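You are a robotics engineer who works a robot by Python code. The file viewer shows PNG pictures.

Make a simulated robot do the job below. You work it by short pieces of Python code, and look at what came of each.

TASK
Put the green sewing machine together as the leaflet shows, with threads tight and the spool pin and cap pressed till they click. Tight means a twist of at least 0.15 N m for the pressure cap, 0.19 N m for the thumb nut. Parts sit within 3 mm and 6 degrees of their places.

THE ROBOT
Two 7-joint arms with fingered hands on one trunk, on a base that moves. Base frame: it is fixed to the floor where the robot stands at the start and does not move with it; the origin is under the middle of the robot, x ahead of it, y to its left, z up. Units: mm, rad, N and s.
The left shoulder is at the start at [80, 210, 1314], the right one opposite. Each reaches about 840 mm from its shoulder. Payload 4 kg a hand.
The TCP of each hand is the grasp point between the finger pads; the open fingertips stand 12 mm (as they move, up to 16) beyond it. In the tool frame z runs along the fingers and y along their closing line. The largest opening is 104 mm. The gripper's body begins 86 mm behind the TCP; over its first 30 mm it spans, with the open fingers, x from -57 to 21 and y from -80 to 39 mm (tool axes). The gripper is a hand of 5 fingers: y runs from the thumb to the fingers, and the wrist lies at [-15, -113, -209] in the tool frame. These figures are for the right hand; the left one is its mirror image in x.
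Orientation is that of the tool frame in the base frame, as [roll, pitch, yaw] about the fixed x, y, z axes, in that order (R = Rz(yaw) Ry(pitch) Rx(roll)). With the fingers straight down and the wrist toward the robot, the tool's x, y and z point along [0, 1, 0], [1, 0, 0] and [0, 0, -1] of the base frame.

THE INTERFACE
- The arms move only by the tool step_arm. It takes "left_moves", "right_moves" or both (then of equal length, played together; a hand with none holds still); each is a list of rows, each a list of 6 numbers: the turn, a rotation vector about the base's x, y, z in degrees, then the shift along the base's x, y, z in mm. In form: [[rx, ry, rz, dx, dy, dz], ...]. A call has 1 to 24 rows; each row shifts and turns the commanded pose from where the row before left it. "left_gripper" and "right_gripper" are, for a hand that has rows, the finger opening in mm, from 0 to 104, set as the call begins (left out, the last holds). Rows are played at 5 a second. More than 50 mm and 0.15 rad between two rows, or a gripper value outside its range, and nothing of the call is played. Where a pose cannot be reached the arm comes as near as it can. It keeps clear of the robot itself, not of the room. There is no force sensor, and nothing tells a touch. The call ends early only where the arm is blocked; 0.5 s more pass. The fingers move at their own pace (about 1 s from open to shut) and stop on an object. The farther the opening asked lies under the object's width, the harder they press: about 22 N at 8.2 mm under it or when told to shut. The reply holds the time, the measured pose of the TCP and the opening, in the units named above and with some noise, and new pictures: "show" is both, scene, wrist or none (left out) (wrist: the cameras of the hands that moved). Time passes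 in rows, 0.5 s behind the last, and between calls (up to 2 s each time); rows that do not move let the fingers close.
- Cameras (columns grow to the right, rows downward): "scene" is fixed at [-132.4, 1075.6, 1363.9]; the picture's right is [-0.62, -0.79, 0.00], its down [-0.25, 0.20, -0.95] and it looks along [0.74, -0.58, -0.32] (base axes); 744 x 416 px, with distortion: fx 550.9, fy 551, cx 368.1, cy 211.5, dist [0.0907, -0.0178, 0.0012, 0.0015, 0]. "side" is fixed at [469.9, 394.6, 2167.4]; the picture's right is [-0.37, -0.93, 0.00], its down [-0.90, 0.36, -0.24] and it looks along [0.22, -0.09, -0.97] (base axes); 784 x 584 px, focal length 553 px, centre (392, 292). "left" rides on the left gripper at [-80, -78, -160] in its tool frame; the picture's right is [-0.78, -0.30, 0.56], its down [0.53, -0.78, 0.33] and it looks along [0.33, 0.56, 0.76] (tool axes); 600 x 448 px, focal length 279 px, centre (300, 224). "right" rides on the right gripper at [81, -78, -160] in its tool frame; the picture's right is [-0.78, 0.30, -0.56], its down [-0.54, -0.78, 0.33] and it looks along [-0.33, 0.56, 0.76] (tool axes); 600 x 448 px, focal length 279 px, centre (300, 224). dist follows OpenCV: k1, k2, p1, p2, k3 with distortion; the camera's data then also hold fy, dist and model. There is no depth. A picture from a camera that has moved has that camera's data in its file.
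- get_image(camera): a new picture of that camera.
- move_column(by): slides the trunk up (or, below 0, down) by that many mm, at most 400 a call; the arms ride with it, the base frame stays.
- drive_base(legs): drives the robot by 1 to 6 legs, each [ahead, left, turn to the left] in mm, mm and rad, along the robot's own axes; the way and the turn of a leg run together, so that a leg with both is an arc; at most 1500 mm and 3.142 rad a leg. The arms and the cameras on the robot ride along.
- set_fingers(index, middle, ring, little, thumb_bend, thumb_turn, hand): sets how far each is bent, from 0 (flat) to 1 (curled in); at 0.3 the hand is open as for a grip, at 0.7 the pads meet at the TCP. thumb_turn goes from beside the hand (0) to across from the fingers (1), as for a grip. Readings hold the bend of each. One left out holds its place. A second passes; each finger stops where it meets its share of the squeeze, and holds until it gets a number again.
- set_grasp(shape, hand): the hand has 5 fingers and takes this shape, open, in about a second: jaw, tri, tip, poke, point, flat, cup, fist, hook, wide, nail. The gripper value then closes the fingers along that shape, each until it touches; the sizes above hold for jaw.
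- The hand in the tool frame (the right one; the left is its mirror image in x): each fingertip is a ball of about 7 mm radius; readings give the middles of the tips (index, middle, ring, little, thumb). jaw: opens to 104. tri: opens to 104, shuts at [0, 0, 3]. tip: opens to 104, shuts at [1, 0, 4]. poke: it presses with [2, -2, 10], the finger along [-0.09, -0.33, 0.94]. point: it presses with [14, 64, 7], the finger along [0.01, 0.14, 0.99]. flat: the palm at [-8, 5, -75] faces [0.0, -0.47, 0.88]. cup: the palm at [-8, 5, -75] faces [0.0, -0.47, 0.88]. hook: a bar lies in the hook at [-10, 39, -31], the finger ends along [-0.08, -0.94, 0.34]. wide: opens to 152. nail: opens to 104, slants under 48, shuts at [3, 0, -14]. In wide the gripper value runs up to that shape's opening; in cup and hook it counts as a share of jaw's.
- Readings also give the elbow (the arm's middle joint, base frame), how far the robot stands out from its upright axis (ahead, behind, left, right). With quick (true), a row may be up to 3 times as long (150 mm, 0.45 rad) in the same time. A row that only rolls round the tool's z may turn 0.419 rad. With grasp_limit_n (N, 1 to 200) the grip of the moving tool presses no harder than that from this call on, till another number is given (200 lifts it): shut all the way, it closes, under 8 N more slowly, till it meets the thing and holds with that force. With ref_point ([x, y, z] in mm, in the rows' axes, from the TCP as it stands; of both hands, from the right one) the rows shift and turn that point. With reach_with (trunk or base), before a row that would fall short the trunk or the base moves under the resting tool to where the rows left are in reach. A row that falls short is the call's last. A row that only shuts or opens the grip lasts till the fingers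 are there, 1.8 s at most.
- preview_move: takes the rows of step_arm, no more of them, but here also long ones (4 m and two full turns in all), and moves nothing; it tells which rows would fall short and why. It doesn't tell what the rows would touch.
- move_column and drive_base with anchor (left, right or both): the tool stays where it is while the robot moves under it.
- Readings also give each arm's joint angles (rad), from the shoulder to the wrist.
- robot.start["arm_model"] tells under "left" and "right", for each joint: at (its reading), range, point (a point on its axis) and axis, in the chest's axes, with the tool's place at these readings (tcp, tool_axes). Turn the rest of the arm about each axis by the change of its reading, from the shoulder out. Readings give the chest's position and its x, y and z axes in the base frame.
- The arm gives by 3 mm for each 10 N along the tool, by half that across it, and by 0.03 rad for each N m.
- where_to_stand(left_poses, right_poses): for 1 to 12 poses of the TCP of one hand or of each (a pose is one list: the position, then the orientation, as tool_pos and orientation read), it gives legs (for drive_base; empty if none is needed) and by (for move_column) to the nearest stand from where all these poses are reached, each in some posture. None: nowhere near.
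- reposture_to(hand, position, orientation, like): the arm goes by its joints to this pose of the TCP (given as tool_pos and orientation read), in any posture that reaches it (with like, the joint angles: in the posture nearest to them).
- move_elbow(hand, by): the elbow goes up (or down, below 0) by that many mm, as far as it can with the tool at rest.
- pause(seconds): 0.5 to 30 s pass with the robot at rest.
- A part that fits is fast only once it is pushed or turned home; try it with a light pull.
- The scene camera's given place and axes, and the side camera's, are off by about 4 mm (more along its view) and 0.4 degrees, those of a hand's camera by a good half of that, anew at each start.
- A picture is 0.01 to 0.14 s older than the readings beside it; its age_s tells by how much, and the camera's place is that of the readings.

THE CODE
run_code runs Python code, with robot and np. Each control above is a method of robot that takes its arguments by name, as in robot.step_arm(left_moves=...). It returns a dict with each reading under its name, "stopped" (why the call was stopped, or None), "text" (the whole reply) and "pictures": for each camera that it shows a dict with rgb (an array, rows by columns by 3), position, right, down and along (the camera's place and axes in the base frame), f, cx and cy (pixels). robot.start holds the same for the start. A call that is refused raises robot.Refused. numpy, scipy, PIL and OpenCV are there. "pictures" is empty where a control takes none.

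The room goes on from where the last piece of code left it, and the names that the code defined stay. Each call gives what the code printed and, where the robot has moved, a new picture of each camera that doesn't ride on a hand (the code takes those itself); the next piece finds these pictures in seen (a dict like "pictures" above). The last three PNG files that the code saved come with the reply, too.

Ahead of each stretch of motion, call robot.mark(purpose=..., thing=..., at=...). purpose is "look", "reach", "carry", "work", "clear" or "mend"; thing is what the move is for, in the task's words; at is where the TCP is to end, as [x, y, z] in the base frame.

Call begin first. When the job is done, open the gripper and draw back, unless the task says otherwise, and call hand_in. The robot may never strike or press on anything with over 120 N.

Request:
begin()

```text
The code runs in /workdir/runs/start0.
clock: 0.0
left_tool_pos: [526.5, 237.1, 1163.0]
left_orientation: [-3.142, 0.0, 1.571]
left_finger_gap: 103.8
left_shape: jaw
left_bend: [0.3, 0.3, 0.3, 0.3, 0.3, 0.97]
left_fingertips: [[-6.7, 57.9, 3.0], [10.6, 59.5, 4.1], [28.1, 59.9, -0.3], [43.6, 56.8, -19.0], [0.1, -59.6, 2.4]]
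left_joint angles: [0.168, 0.84, -0.051, 1.822, 0.122, -2.012, -0.033]
left_elbow: [285.3, 243.0, 1099.9]
right_tool_pos: [559.0, -193.8, 1190.1]
right_orientation: [-3.14, -0.001, 1.571]
right_finger_gap: 103.7
right_shape: jaw
right_bend: [0.3, 0.3, 0.3, 0.3, 0.3, 0.97]
right_fingertips: [[6.3, 58.4, 3.1], [-10.4, 58.9, 4.4], [-27.4, 58.4, 0.2], [-43.6, 56.9, -18.8], [-0.1, -58.8, 1.6]]
right_joint angles: [0.23, 0.998, -0.307, 1.674, 0.262, -1.969, 0.215]
right_elbow: [315.2, -272.7, 1134.4]
trunk travel left (down, up): [-689.0, 151.0]
robot x, y, heading: [0.5, -1.0, -0.0]
stands out: [636.0, 270.0, 300.0, 329.0]
chest position: [5.0, -0.4, 1313.9]
chest axes: [[1.0, 0.0, -0.003], [0.0, 1.0, 0.0], [0.003, 0.0, 1.0]]
at 0 s; pictures: scene, side
```

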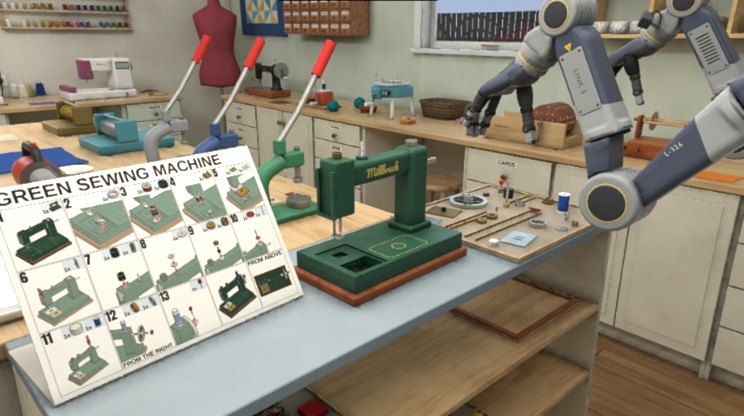

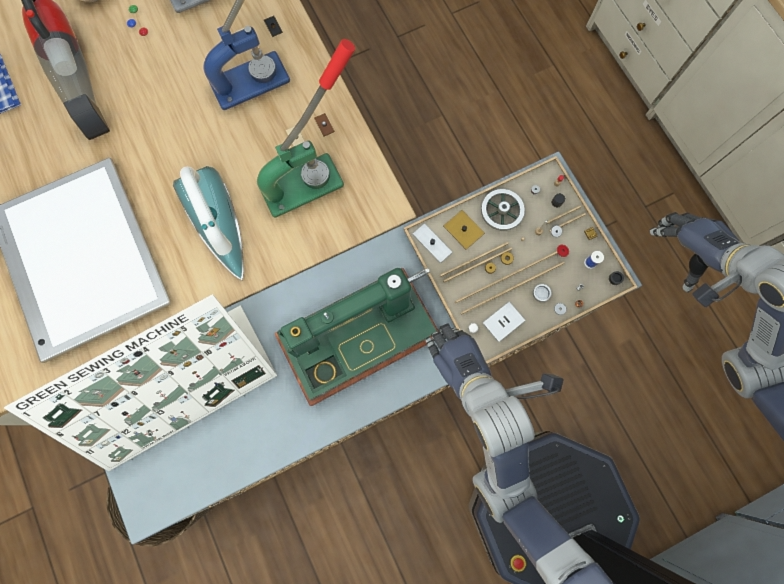

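```python
import cv2, numpy as np, json
from PIL import Image
print(robot.start.keys())
print(robot.start['arm_model'])
P={}
for c in ['scene','side','left','right']:
    r=robot.get_image(camera=c)
    P[c]=r['pictures'][c]
    print(c,{k:v for k,v in P[c].items() if k!='rgb'})
def up(img,box,s,name):
    x0,y0,x1,y1=box
    im=cv2.resize(img[y0:y1,x0:x1],None,fx=s,fy=s,interpolation=cv2.INTER_CUBIC)
    Image.fromarray(im).save(name)
up(P['scene']['rgb'],(0,135,320,416),4,'a.png')
up(P['side']['rgb'],(390,140,660,380),5,'b.png')
Image.fromarray(np.vstack([P['left']['rgb'],P['right']['rgb']])).save('c.png')
```

```text
dict_keys(['stopped', 'text', 'clock', 'left_tool_pos', 'left_orientation', 'left_finger_gap', 'left_shape', 'left_bend', 'left_fingertips', 'left_joint angles', 'left_elbow', 'right_tool_pos', 'right_orientation', 'right_finger_gap', 'right_shape', 'right_bend', 'right_fingertips', 'right_joint angles', 'right_elbow', 'trunk travel left (down, up)', 'robot x, y, heading', 'stands out', 'chest position', 'chest axes', 'pictures', 'arm_model'])
{'left': {'at': [0.16738, 0.83915, -0.04974, 1.8223, 0.12217, -2.01271, -0.03246], 'range': [[-1.8675, 1.8675], [-1.15192, 2.16421], [-2.56563, 2.56563], [0.03491, 2.56563], [-2.86234, 2.86234], [-2.00713, 2.00713], [-3.00197, 3.00197]], 'point': [[75.8, 210.0, 70.3], [76.0, 210.0, 0.3], [142.3, 221.1, -59.6], [283.5, 245.9, -214.3], [310.1, 246.0, -119.9], [403.9, 252.0, 61.1], [446.3, 252.0, 5.4]], 'axis': [[-0.003, 0.0, 1.0], [0.1666, -0.986, 0.0005], [-0.7357, -0.124, 0.6658], [0.1338, -0.9903, -0.0366], [-0.4599, -0.0293, -0.8875], [0.0258, -0.9995, 0.0196], [-0.6057, -0.0001, 0.7957]], 'slides': [False, False, False, False, False, False, False], 'tcp': [518.4, 237.0, -147.6], 'tool_axes': [[0.0, 1.0, 0.0001],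 [1.0, 0.0, 0.0048], [0.0048, 0.0001, -1.0]]}, 'right': {'at': [0.22986, 0.99903, -0.30683, 1.6736, 0.26162, -1.96908, 0.21415], 'range': [[-1.8675, 1.8675], [-1.15192, 2.16421], [-2.56563, 2.56563], [0.03491, 2.56563], [-2.86234, 2.86234], [-2.00713, 2.00713], [-3.00197, 3.00197]], 'point': [[75.8, -210.0, 70.3], [76.0, -210.0, 0.3], [149.9, -227.3, -48.2], [310.8, -271.0, -177.4], [339.5, -248.8, -86.3], [437.8, -209.0, 88.0], [480.2, -209.0, 32.3]], 'axis': [[0.003, 0.0, -1.0], [-0.2278, -0.9737, -0.0007], [0.8204, -0.1916, -0.5387], [-0.0588, -0.9655, 0.2538], [0.4816, 0.1952, 0.8544], [0.1694, -0.9772, 0.1278], [0.6058, 0.001, -0.7956]], 'slides': [False, False, False, False, False, False, False], 'tcp': [552.3, -193.8, -120.6], 'tool_axes': [[-0.0003, 1.0, 0.001], [1.0, 0.0003, 0.005], [0.005, 0.001, -1.0]]}}
scene {'position': array([-132.4, 1075.6, 1363.9]), 'right': array([-0.6172, -0.7868,  0.    ]), 'down': array([-0.2531,  0.1985, -0.9468]), 'along': array([ 0.745 , -0.5843, -0.3217]), 'f': 550.9, 'cx': 368.1, 'cy': 211.5, 'fy': 551.0, 'dist': array([ 0.0907, -0.0178,  0.0012,  0.0015,  0.    ]), 'model': 'radial', 'age_s': 0.044}
side {'position': array([ 469.9,  394.6, 2167.4]), 'right': array([-0.3699, -0.9291,  0.    ]), 'down': array([-0.903 ,  0.3595, -0.2354]), 'along': array([ 0.2187, -0.0871, -0.9719]), 'f': 553.1, 'cx': 392.0, 'cy': 292.0, 'age_s': 0.048}
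left {'position': array([ 447.2,  155.5, 1322.7]), 'right': array([-0.2983, -0.7756, -0.5563]), 'down': array([-0.7764,  0.5362, -0.3312]), 'along': array([ 0.5552,  0.3331, -0.7621]), 'f': 278.8, 'cx': 300.0, 'cy': 224.0, 'age_s': 0.046}
right {'position': array([ 483.4, -114.1, 1349.3]), 'right': array([ 0.2975, -0.7771,  0.5546]), 'down': array([-0.7766, -0.5349, -0.3329]), 'along': array([ 0.5553, -0.3316, -0.7626]), 'f': 278.8, 'cx': 300.0, 'cy': 224.0, 'age_s': 0.023}
at 0 s; pictures: a.png, b.png, c.png
```

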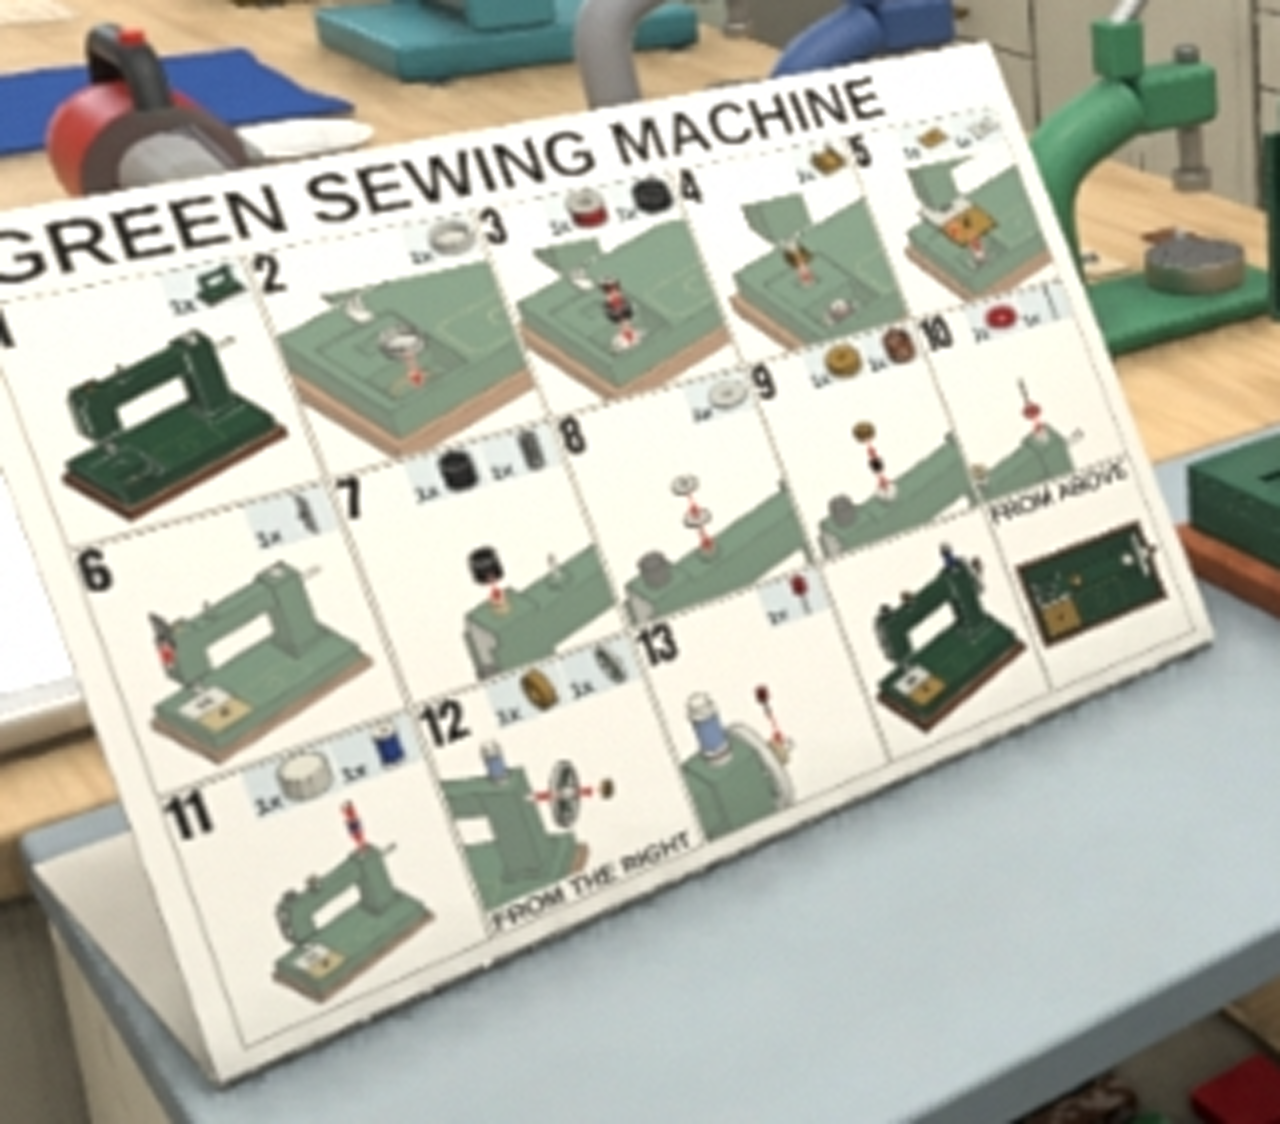

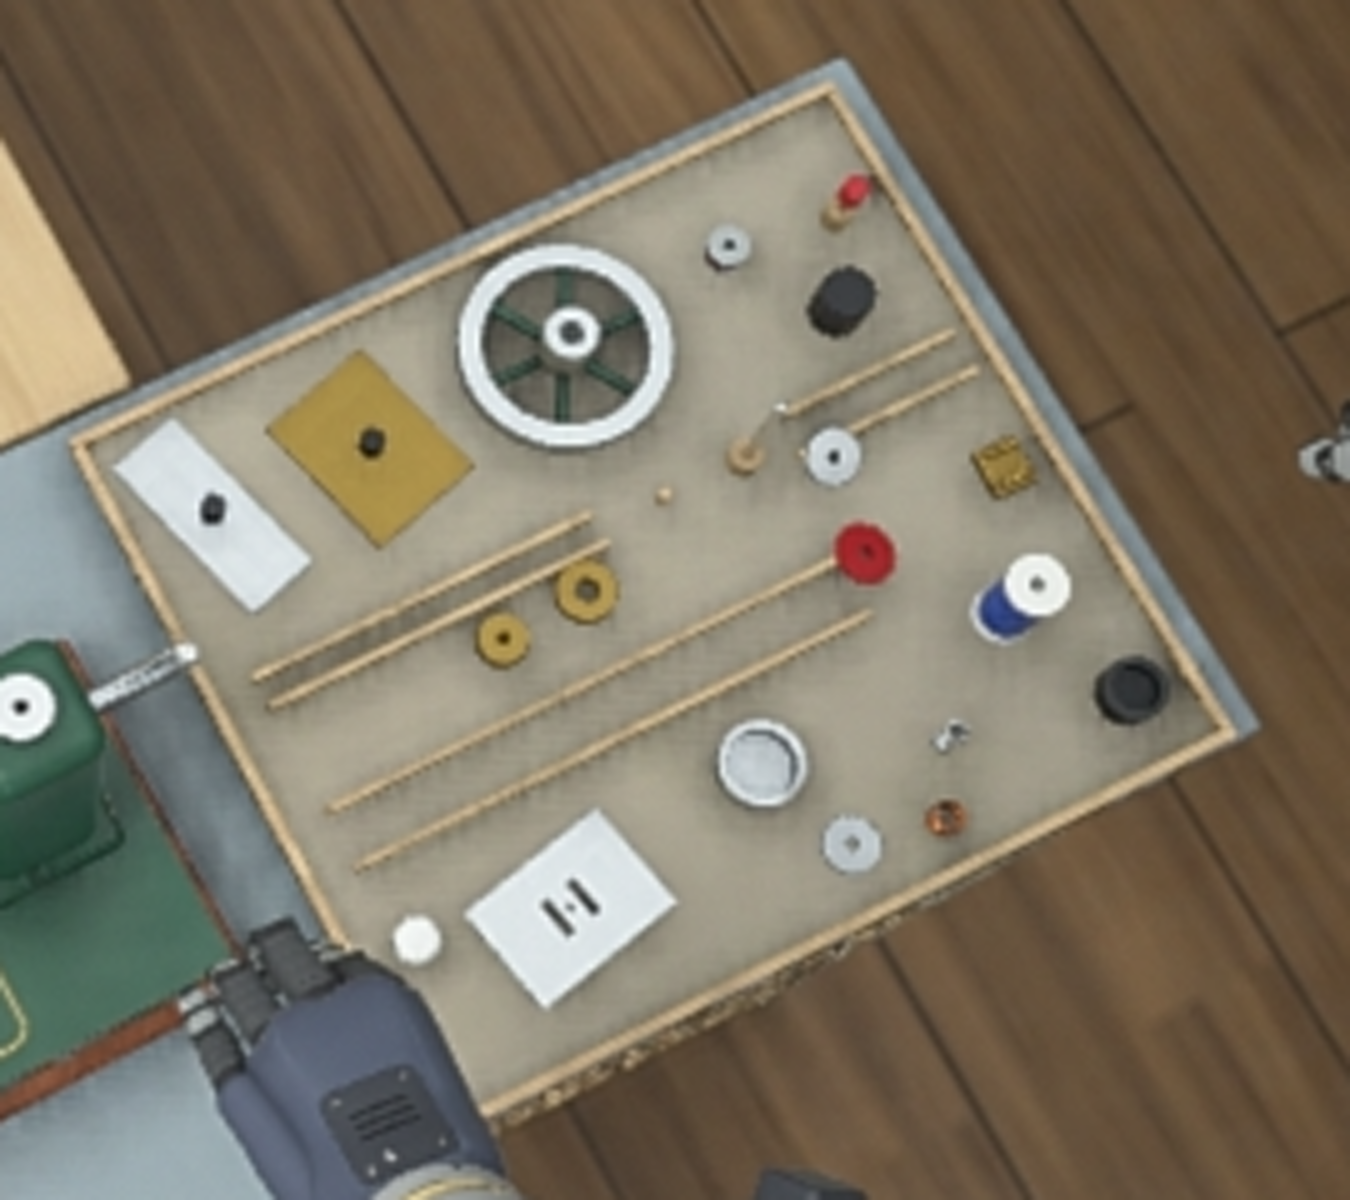

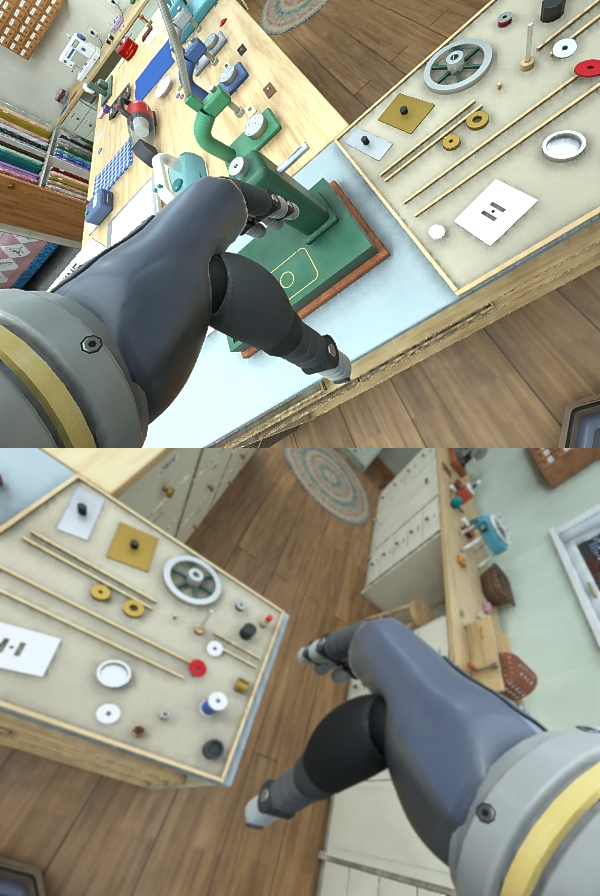

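```python
def avg(c,n=8):
    ims=[];p=None
    for i in range(n):
        p=robot.get_image(camera=c)['pictures'][c]; ims.append(p['rgb'].astype(np.float32))
    p=dict(p); p['rgb']=np.clip(np.mean(ims,0),0,255).astype(np.uint8); p['f32']=np.mean(ims,0)
    return p
S0=avg('scene',12); D0=avg('side',12); L0=avg('left',8); R0=avg('right',8)
print(robot.get_image(camera='scene')['text'])
src=np.float32([[-28,193],[247.5,145.5],[303,295],[55,405]])
H=cv2.getPerspectiveTransform(src,np.float32([[0,0],[1600,0],[1600,1100],[0,1100]]))
w=cv2.warpPerspective(S0['rgb'],H,(1600,1100),flags=cv2.INTER_LANCZOS4)
Image.fromarray(w).save('a.png')
up(D0['rgb'],(260,250,460,420),7,'b.png')
up(S0['rgb'],(285,130,600,310),5,'c.png')
```

```text
taken
at 0 s; pictures: a.png, b.png, c.png
```

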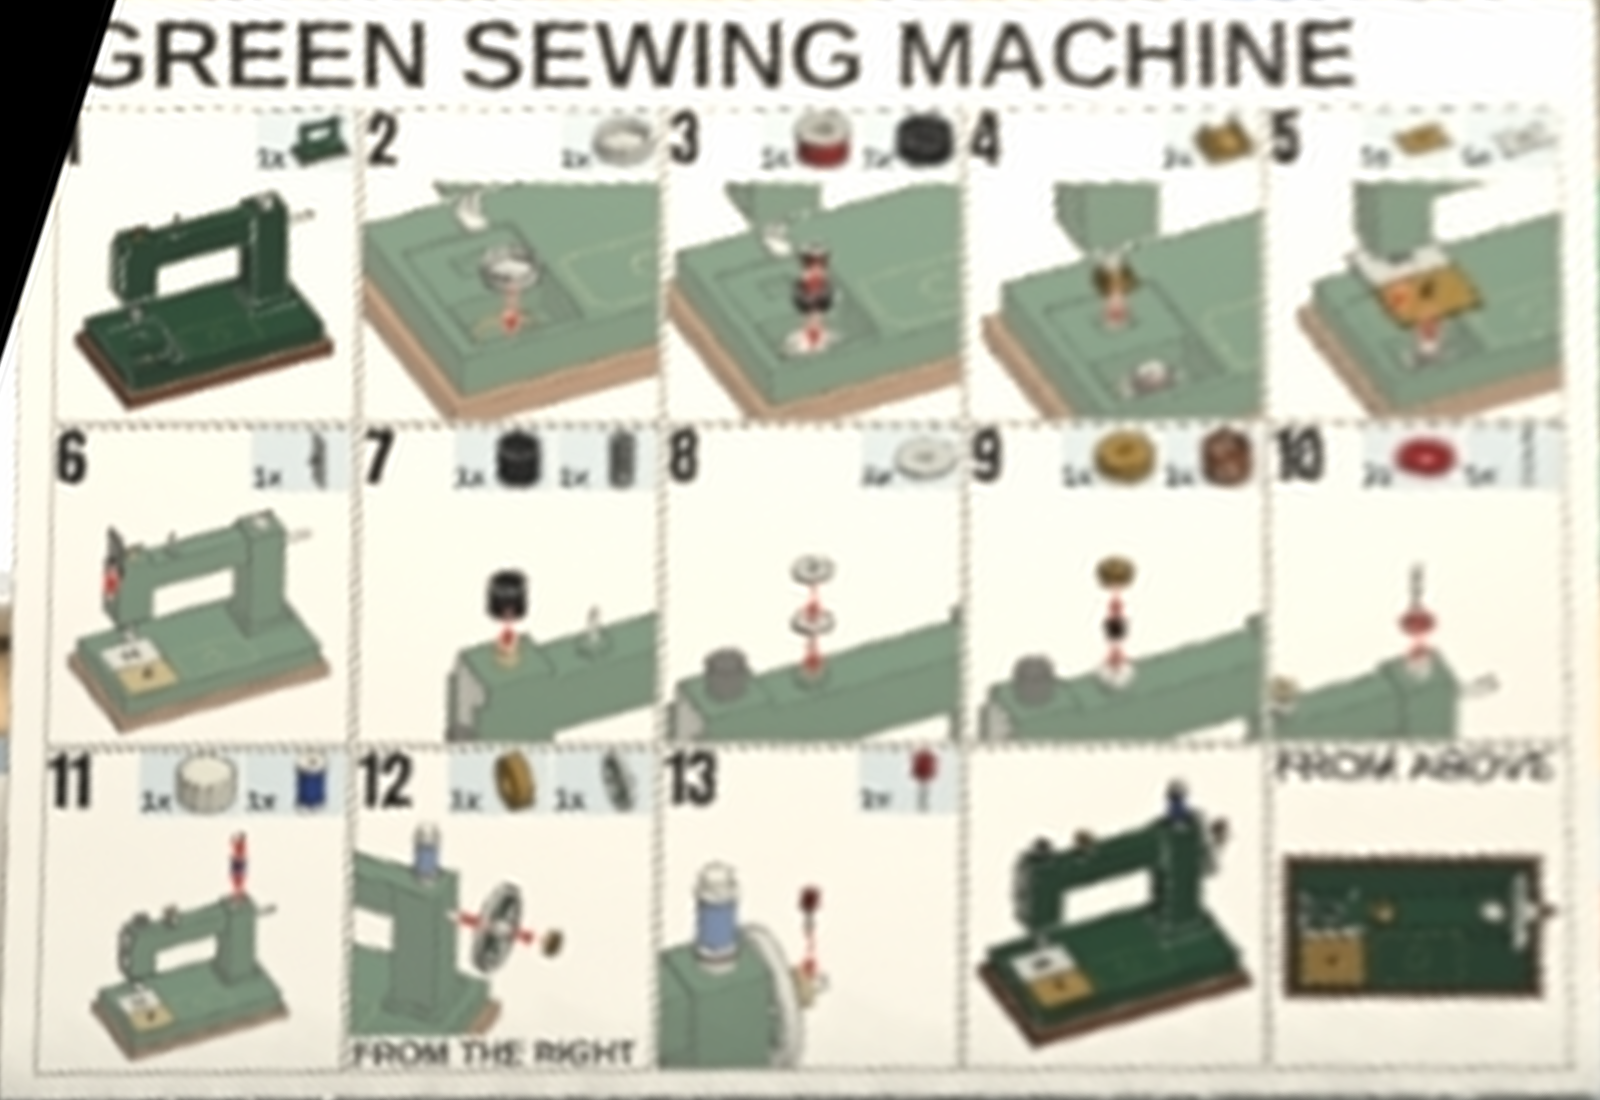

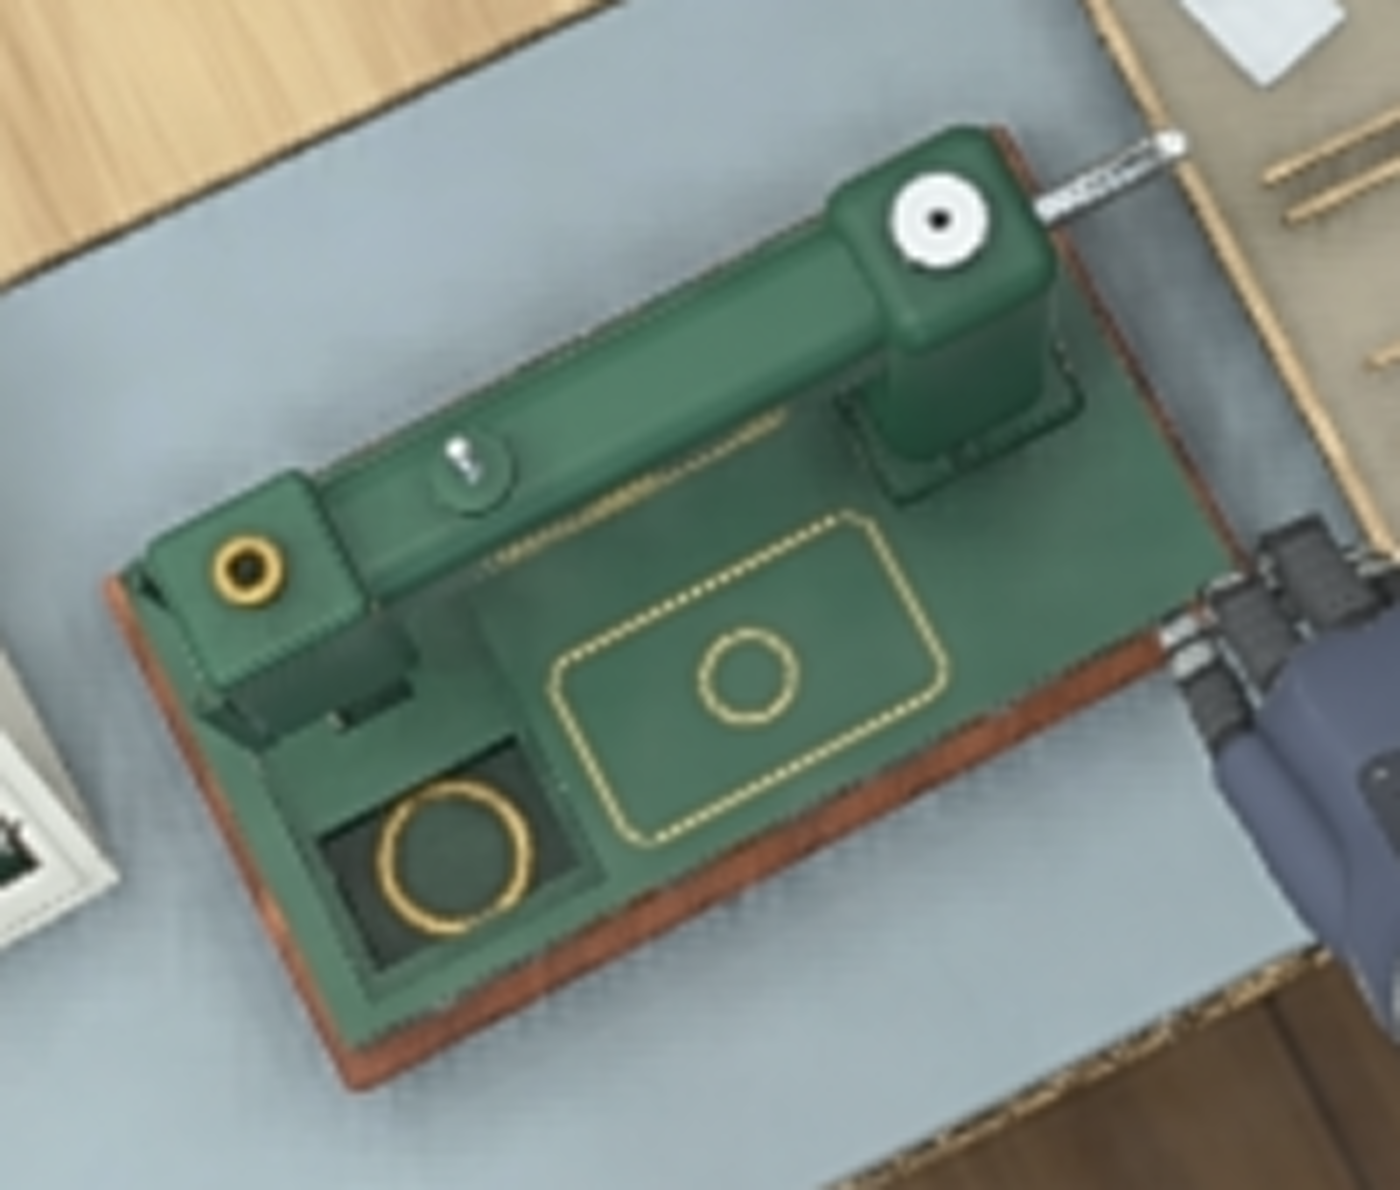

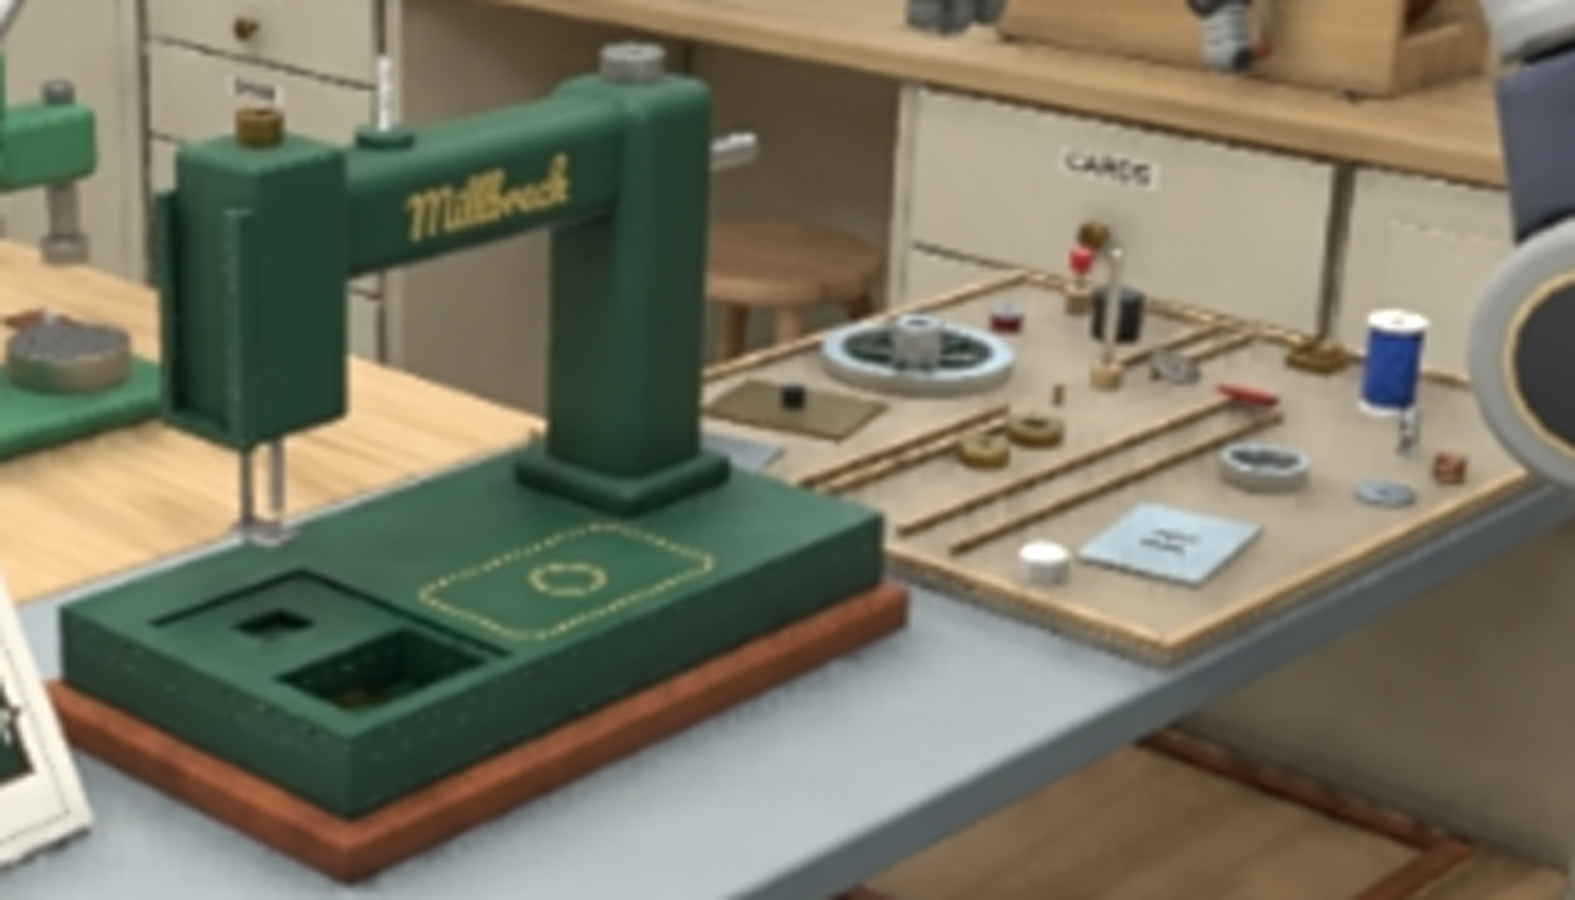

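```python
from scipy.spatial.transform import Rotation as Rot
from scipy.optimize import least_squares
def proj(p,X):
    X=np.atleast_2d(np.asarray(X,float))-p['position']
    x=X@p['right']; y=X@p['down']; z=X@p['along']
    a=x/z;b=y/z
    if 'dist' in p:
        k1,k2,p1,p2,k3=p['dist']; r2=a*a+b*b; g=1+k1*r2+k2*r2*r2+k3*r2**3
        a,b=a*g+2*p1*a*b+p2*(r2+2*a*a), b*g+p1*(r2+2*b*b)+2*p2*a*b
    return np.stack([p['cx']+p['f']*a,p['cy']+p.get('fy',p['f'])*b],1)
def ray(p,uv):
    a=(uv[0]-p['cx'])/p['f']; b=(uv[1]-p['cy'])/p.get('fy',p['f'])
    if 'dist' in p:
        a,b=cv2.undistortPoints(np.array([[[a,b]]],float),np.eye(3),np.array(p['dist']))[0,0]
    d=a*p['right']+b*p['down']+p['along']; return d/np.linalg.norm(d)
def onz(p,uv,z):
    d=ray(p,uv); return p['position']+d*(z-p['position'][2])/d[2]
def tri(obs):
    A=np.zeros((3,3));b=np.zeros(3)
    for p,uv in obs:
        d=ray(p,uv);M=np.eye(3)-np.outer(d,d);A+=M;b+=M@p['position']
    X=np.linalg.solve(A,b)
    return X,[np.round(proj(p,X)[0]-uv,1).tolist() for p,uv in obs]
def upg(img,box,s,name,step=10,marks=None):
    # enlarged crop with tick labels; pixel centre i is at coordinate i+0.5
    x0,y0,x1,y1=box
    im=cv2.resize(np.ascontiguousarray(img[y0:y1,x0:x1]),None,fx=s,fy=s,interpolation=cv2.INTER_CUBIC)
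    if step:
      for x in range((x0//step+1)*step,x1,step):
        cv2.line(im,(int((x-x0)*s),0),(int((x-x0)*s),6),(255,255,0),1)
        if x%(2*step)==0: cv2.putText(im,str(x),(int((x-x0)*s)-14,20),0,0.45,(255,0,255),1)
      for y in range((y0//step+1)*step,y1,step):
        cv2.line(im,(0,int((y-y0)*s)),(6,int((y-y0)*s)),(255,255,0),1)
        if y%(2*step)==0: cv2.putText(im,str(y),(8,int((y-y0)*s)+5),0,0.45,(255,0,255),1)
    if marks is not None:
        for m in marks:
            cv2.circle(im,(int(round((m[0]-x0)*s)),int(round((m[1]-y0)*s))),1,(255,0,255),-1)
    if name: Image.fromarray(im).save(name)
    return im
upg(L0['rgb'],(330,0,600,300),5,'a.png')
upg(R0['rgb'],(0,20,300,345),4.5,'b.png')
upg(D0['rgb'],(400,145,650,370),6,'c.png')
```

```text
at 0 s; pictures: a.png, b.png, c.png
```

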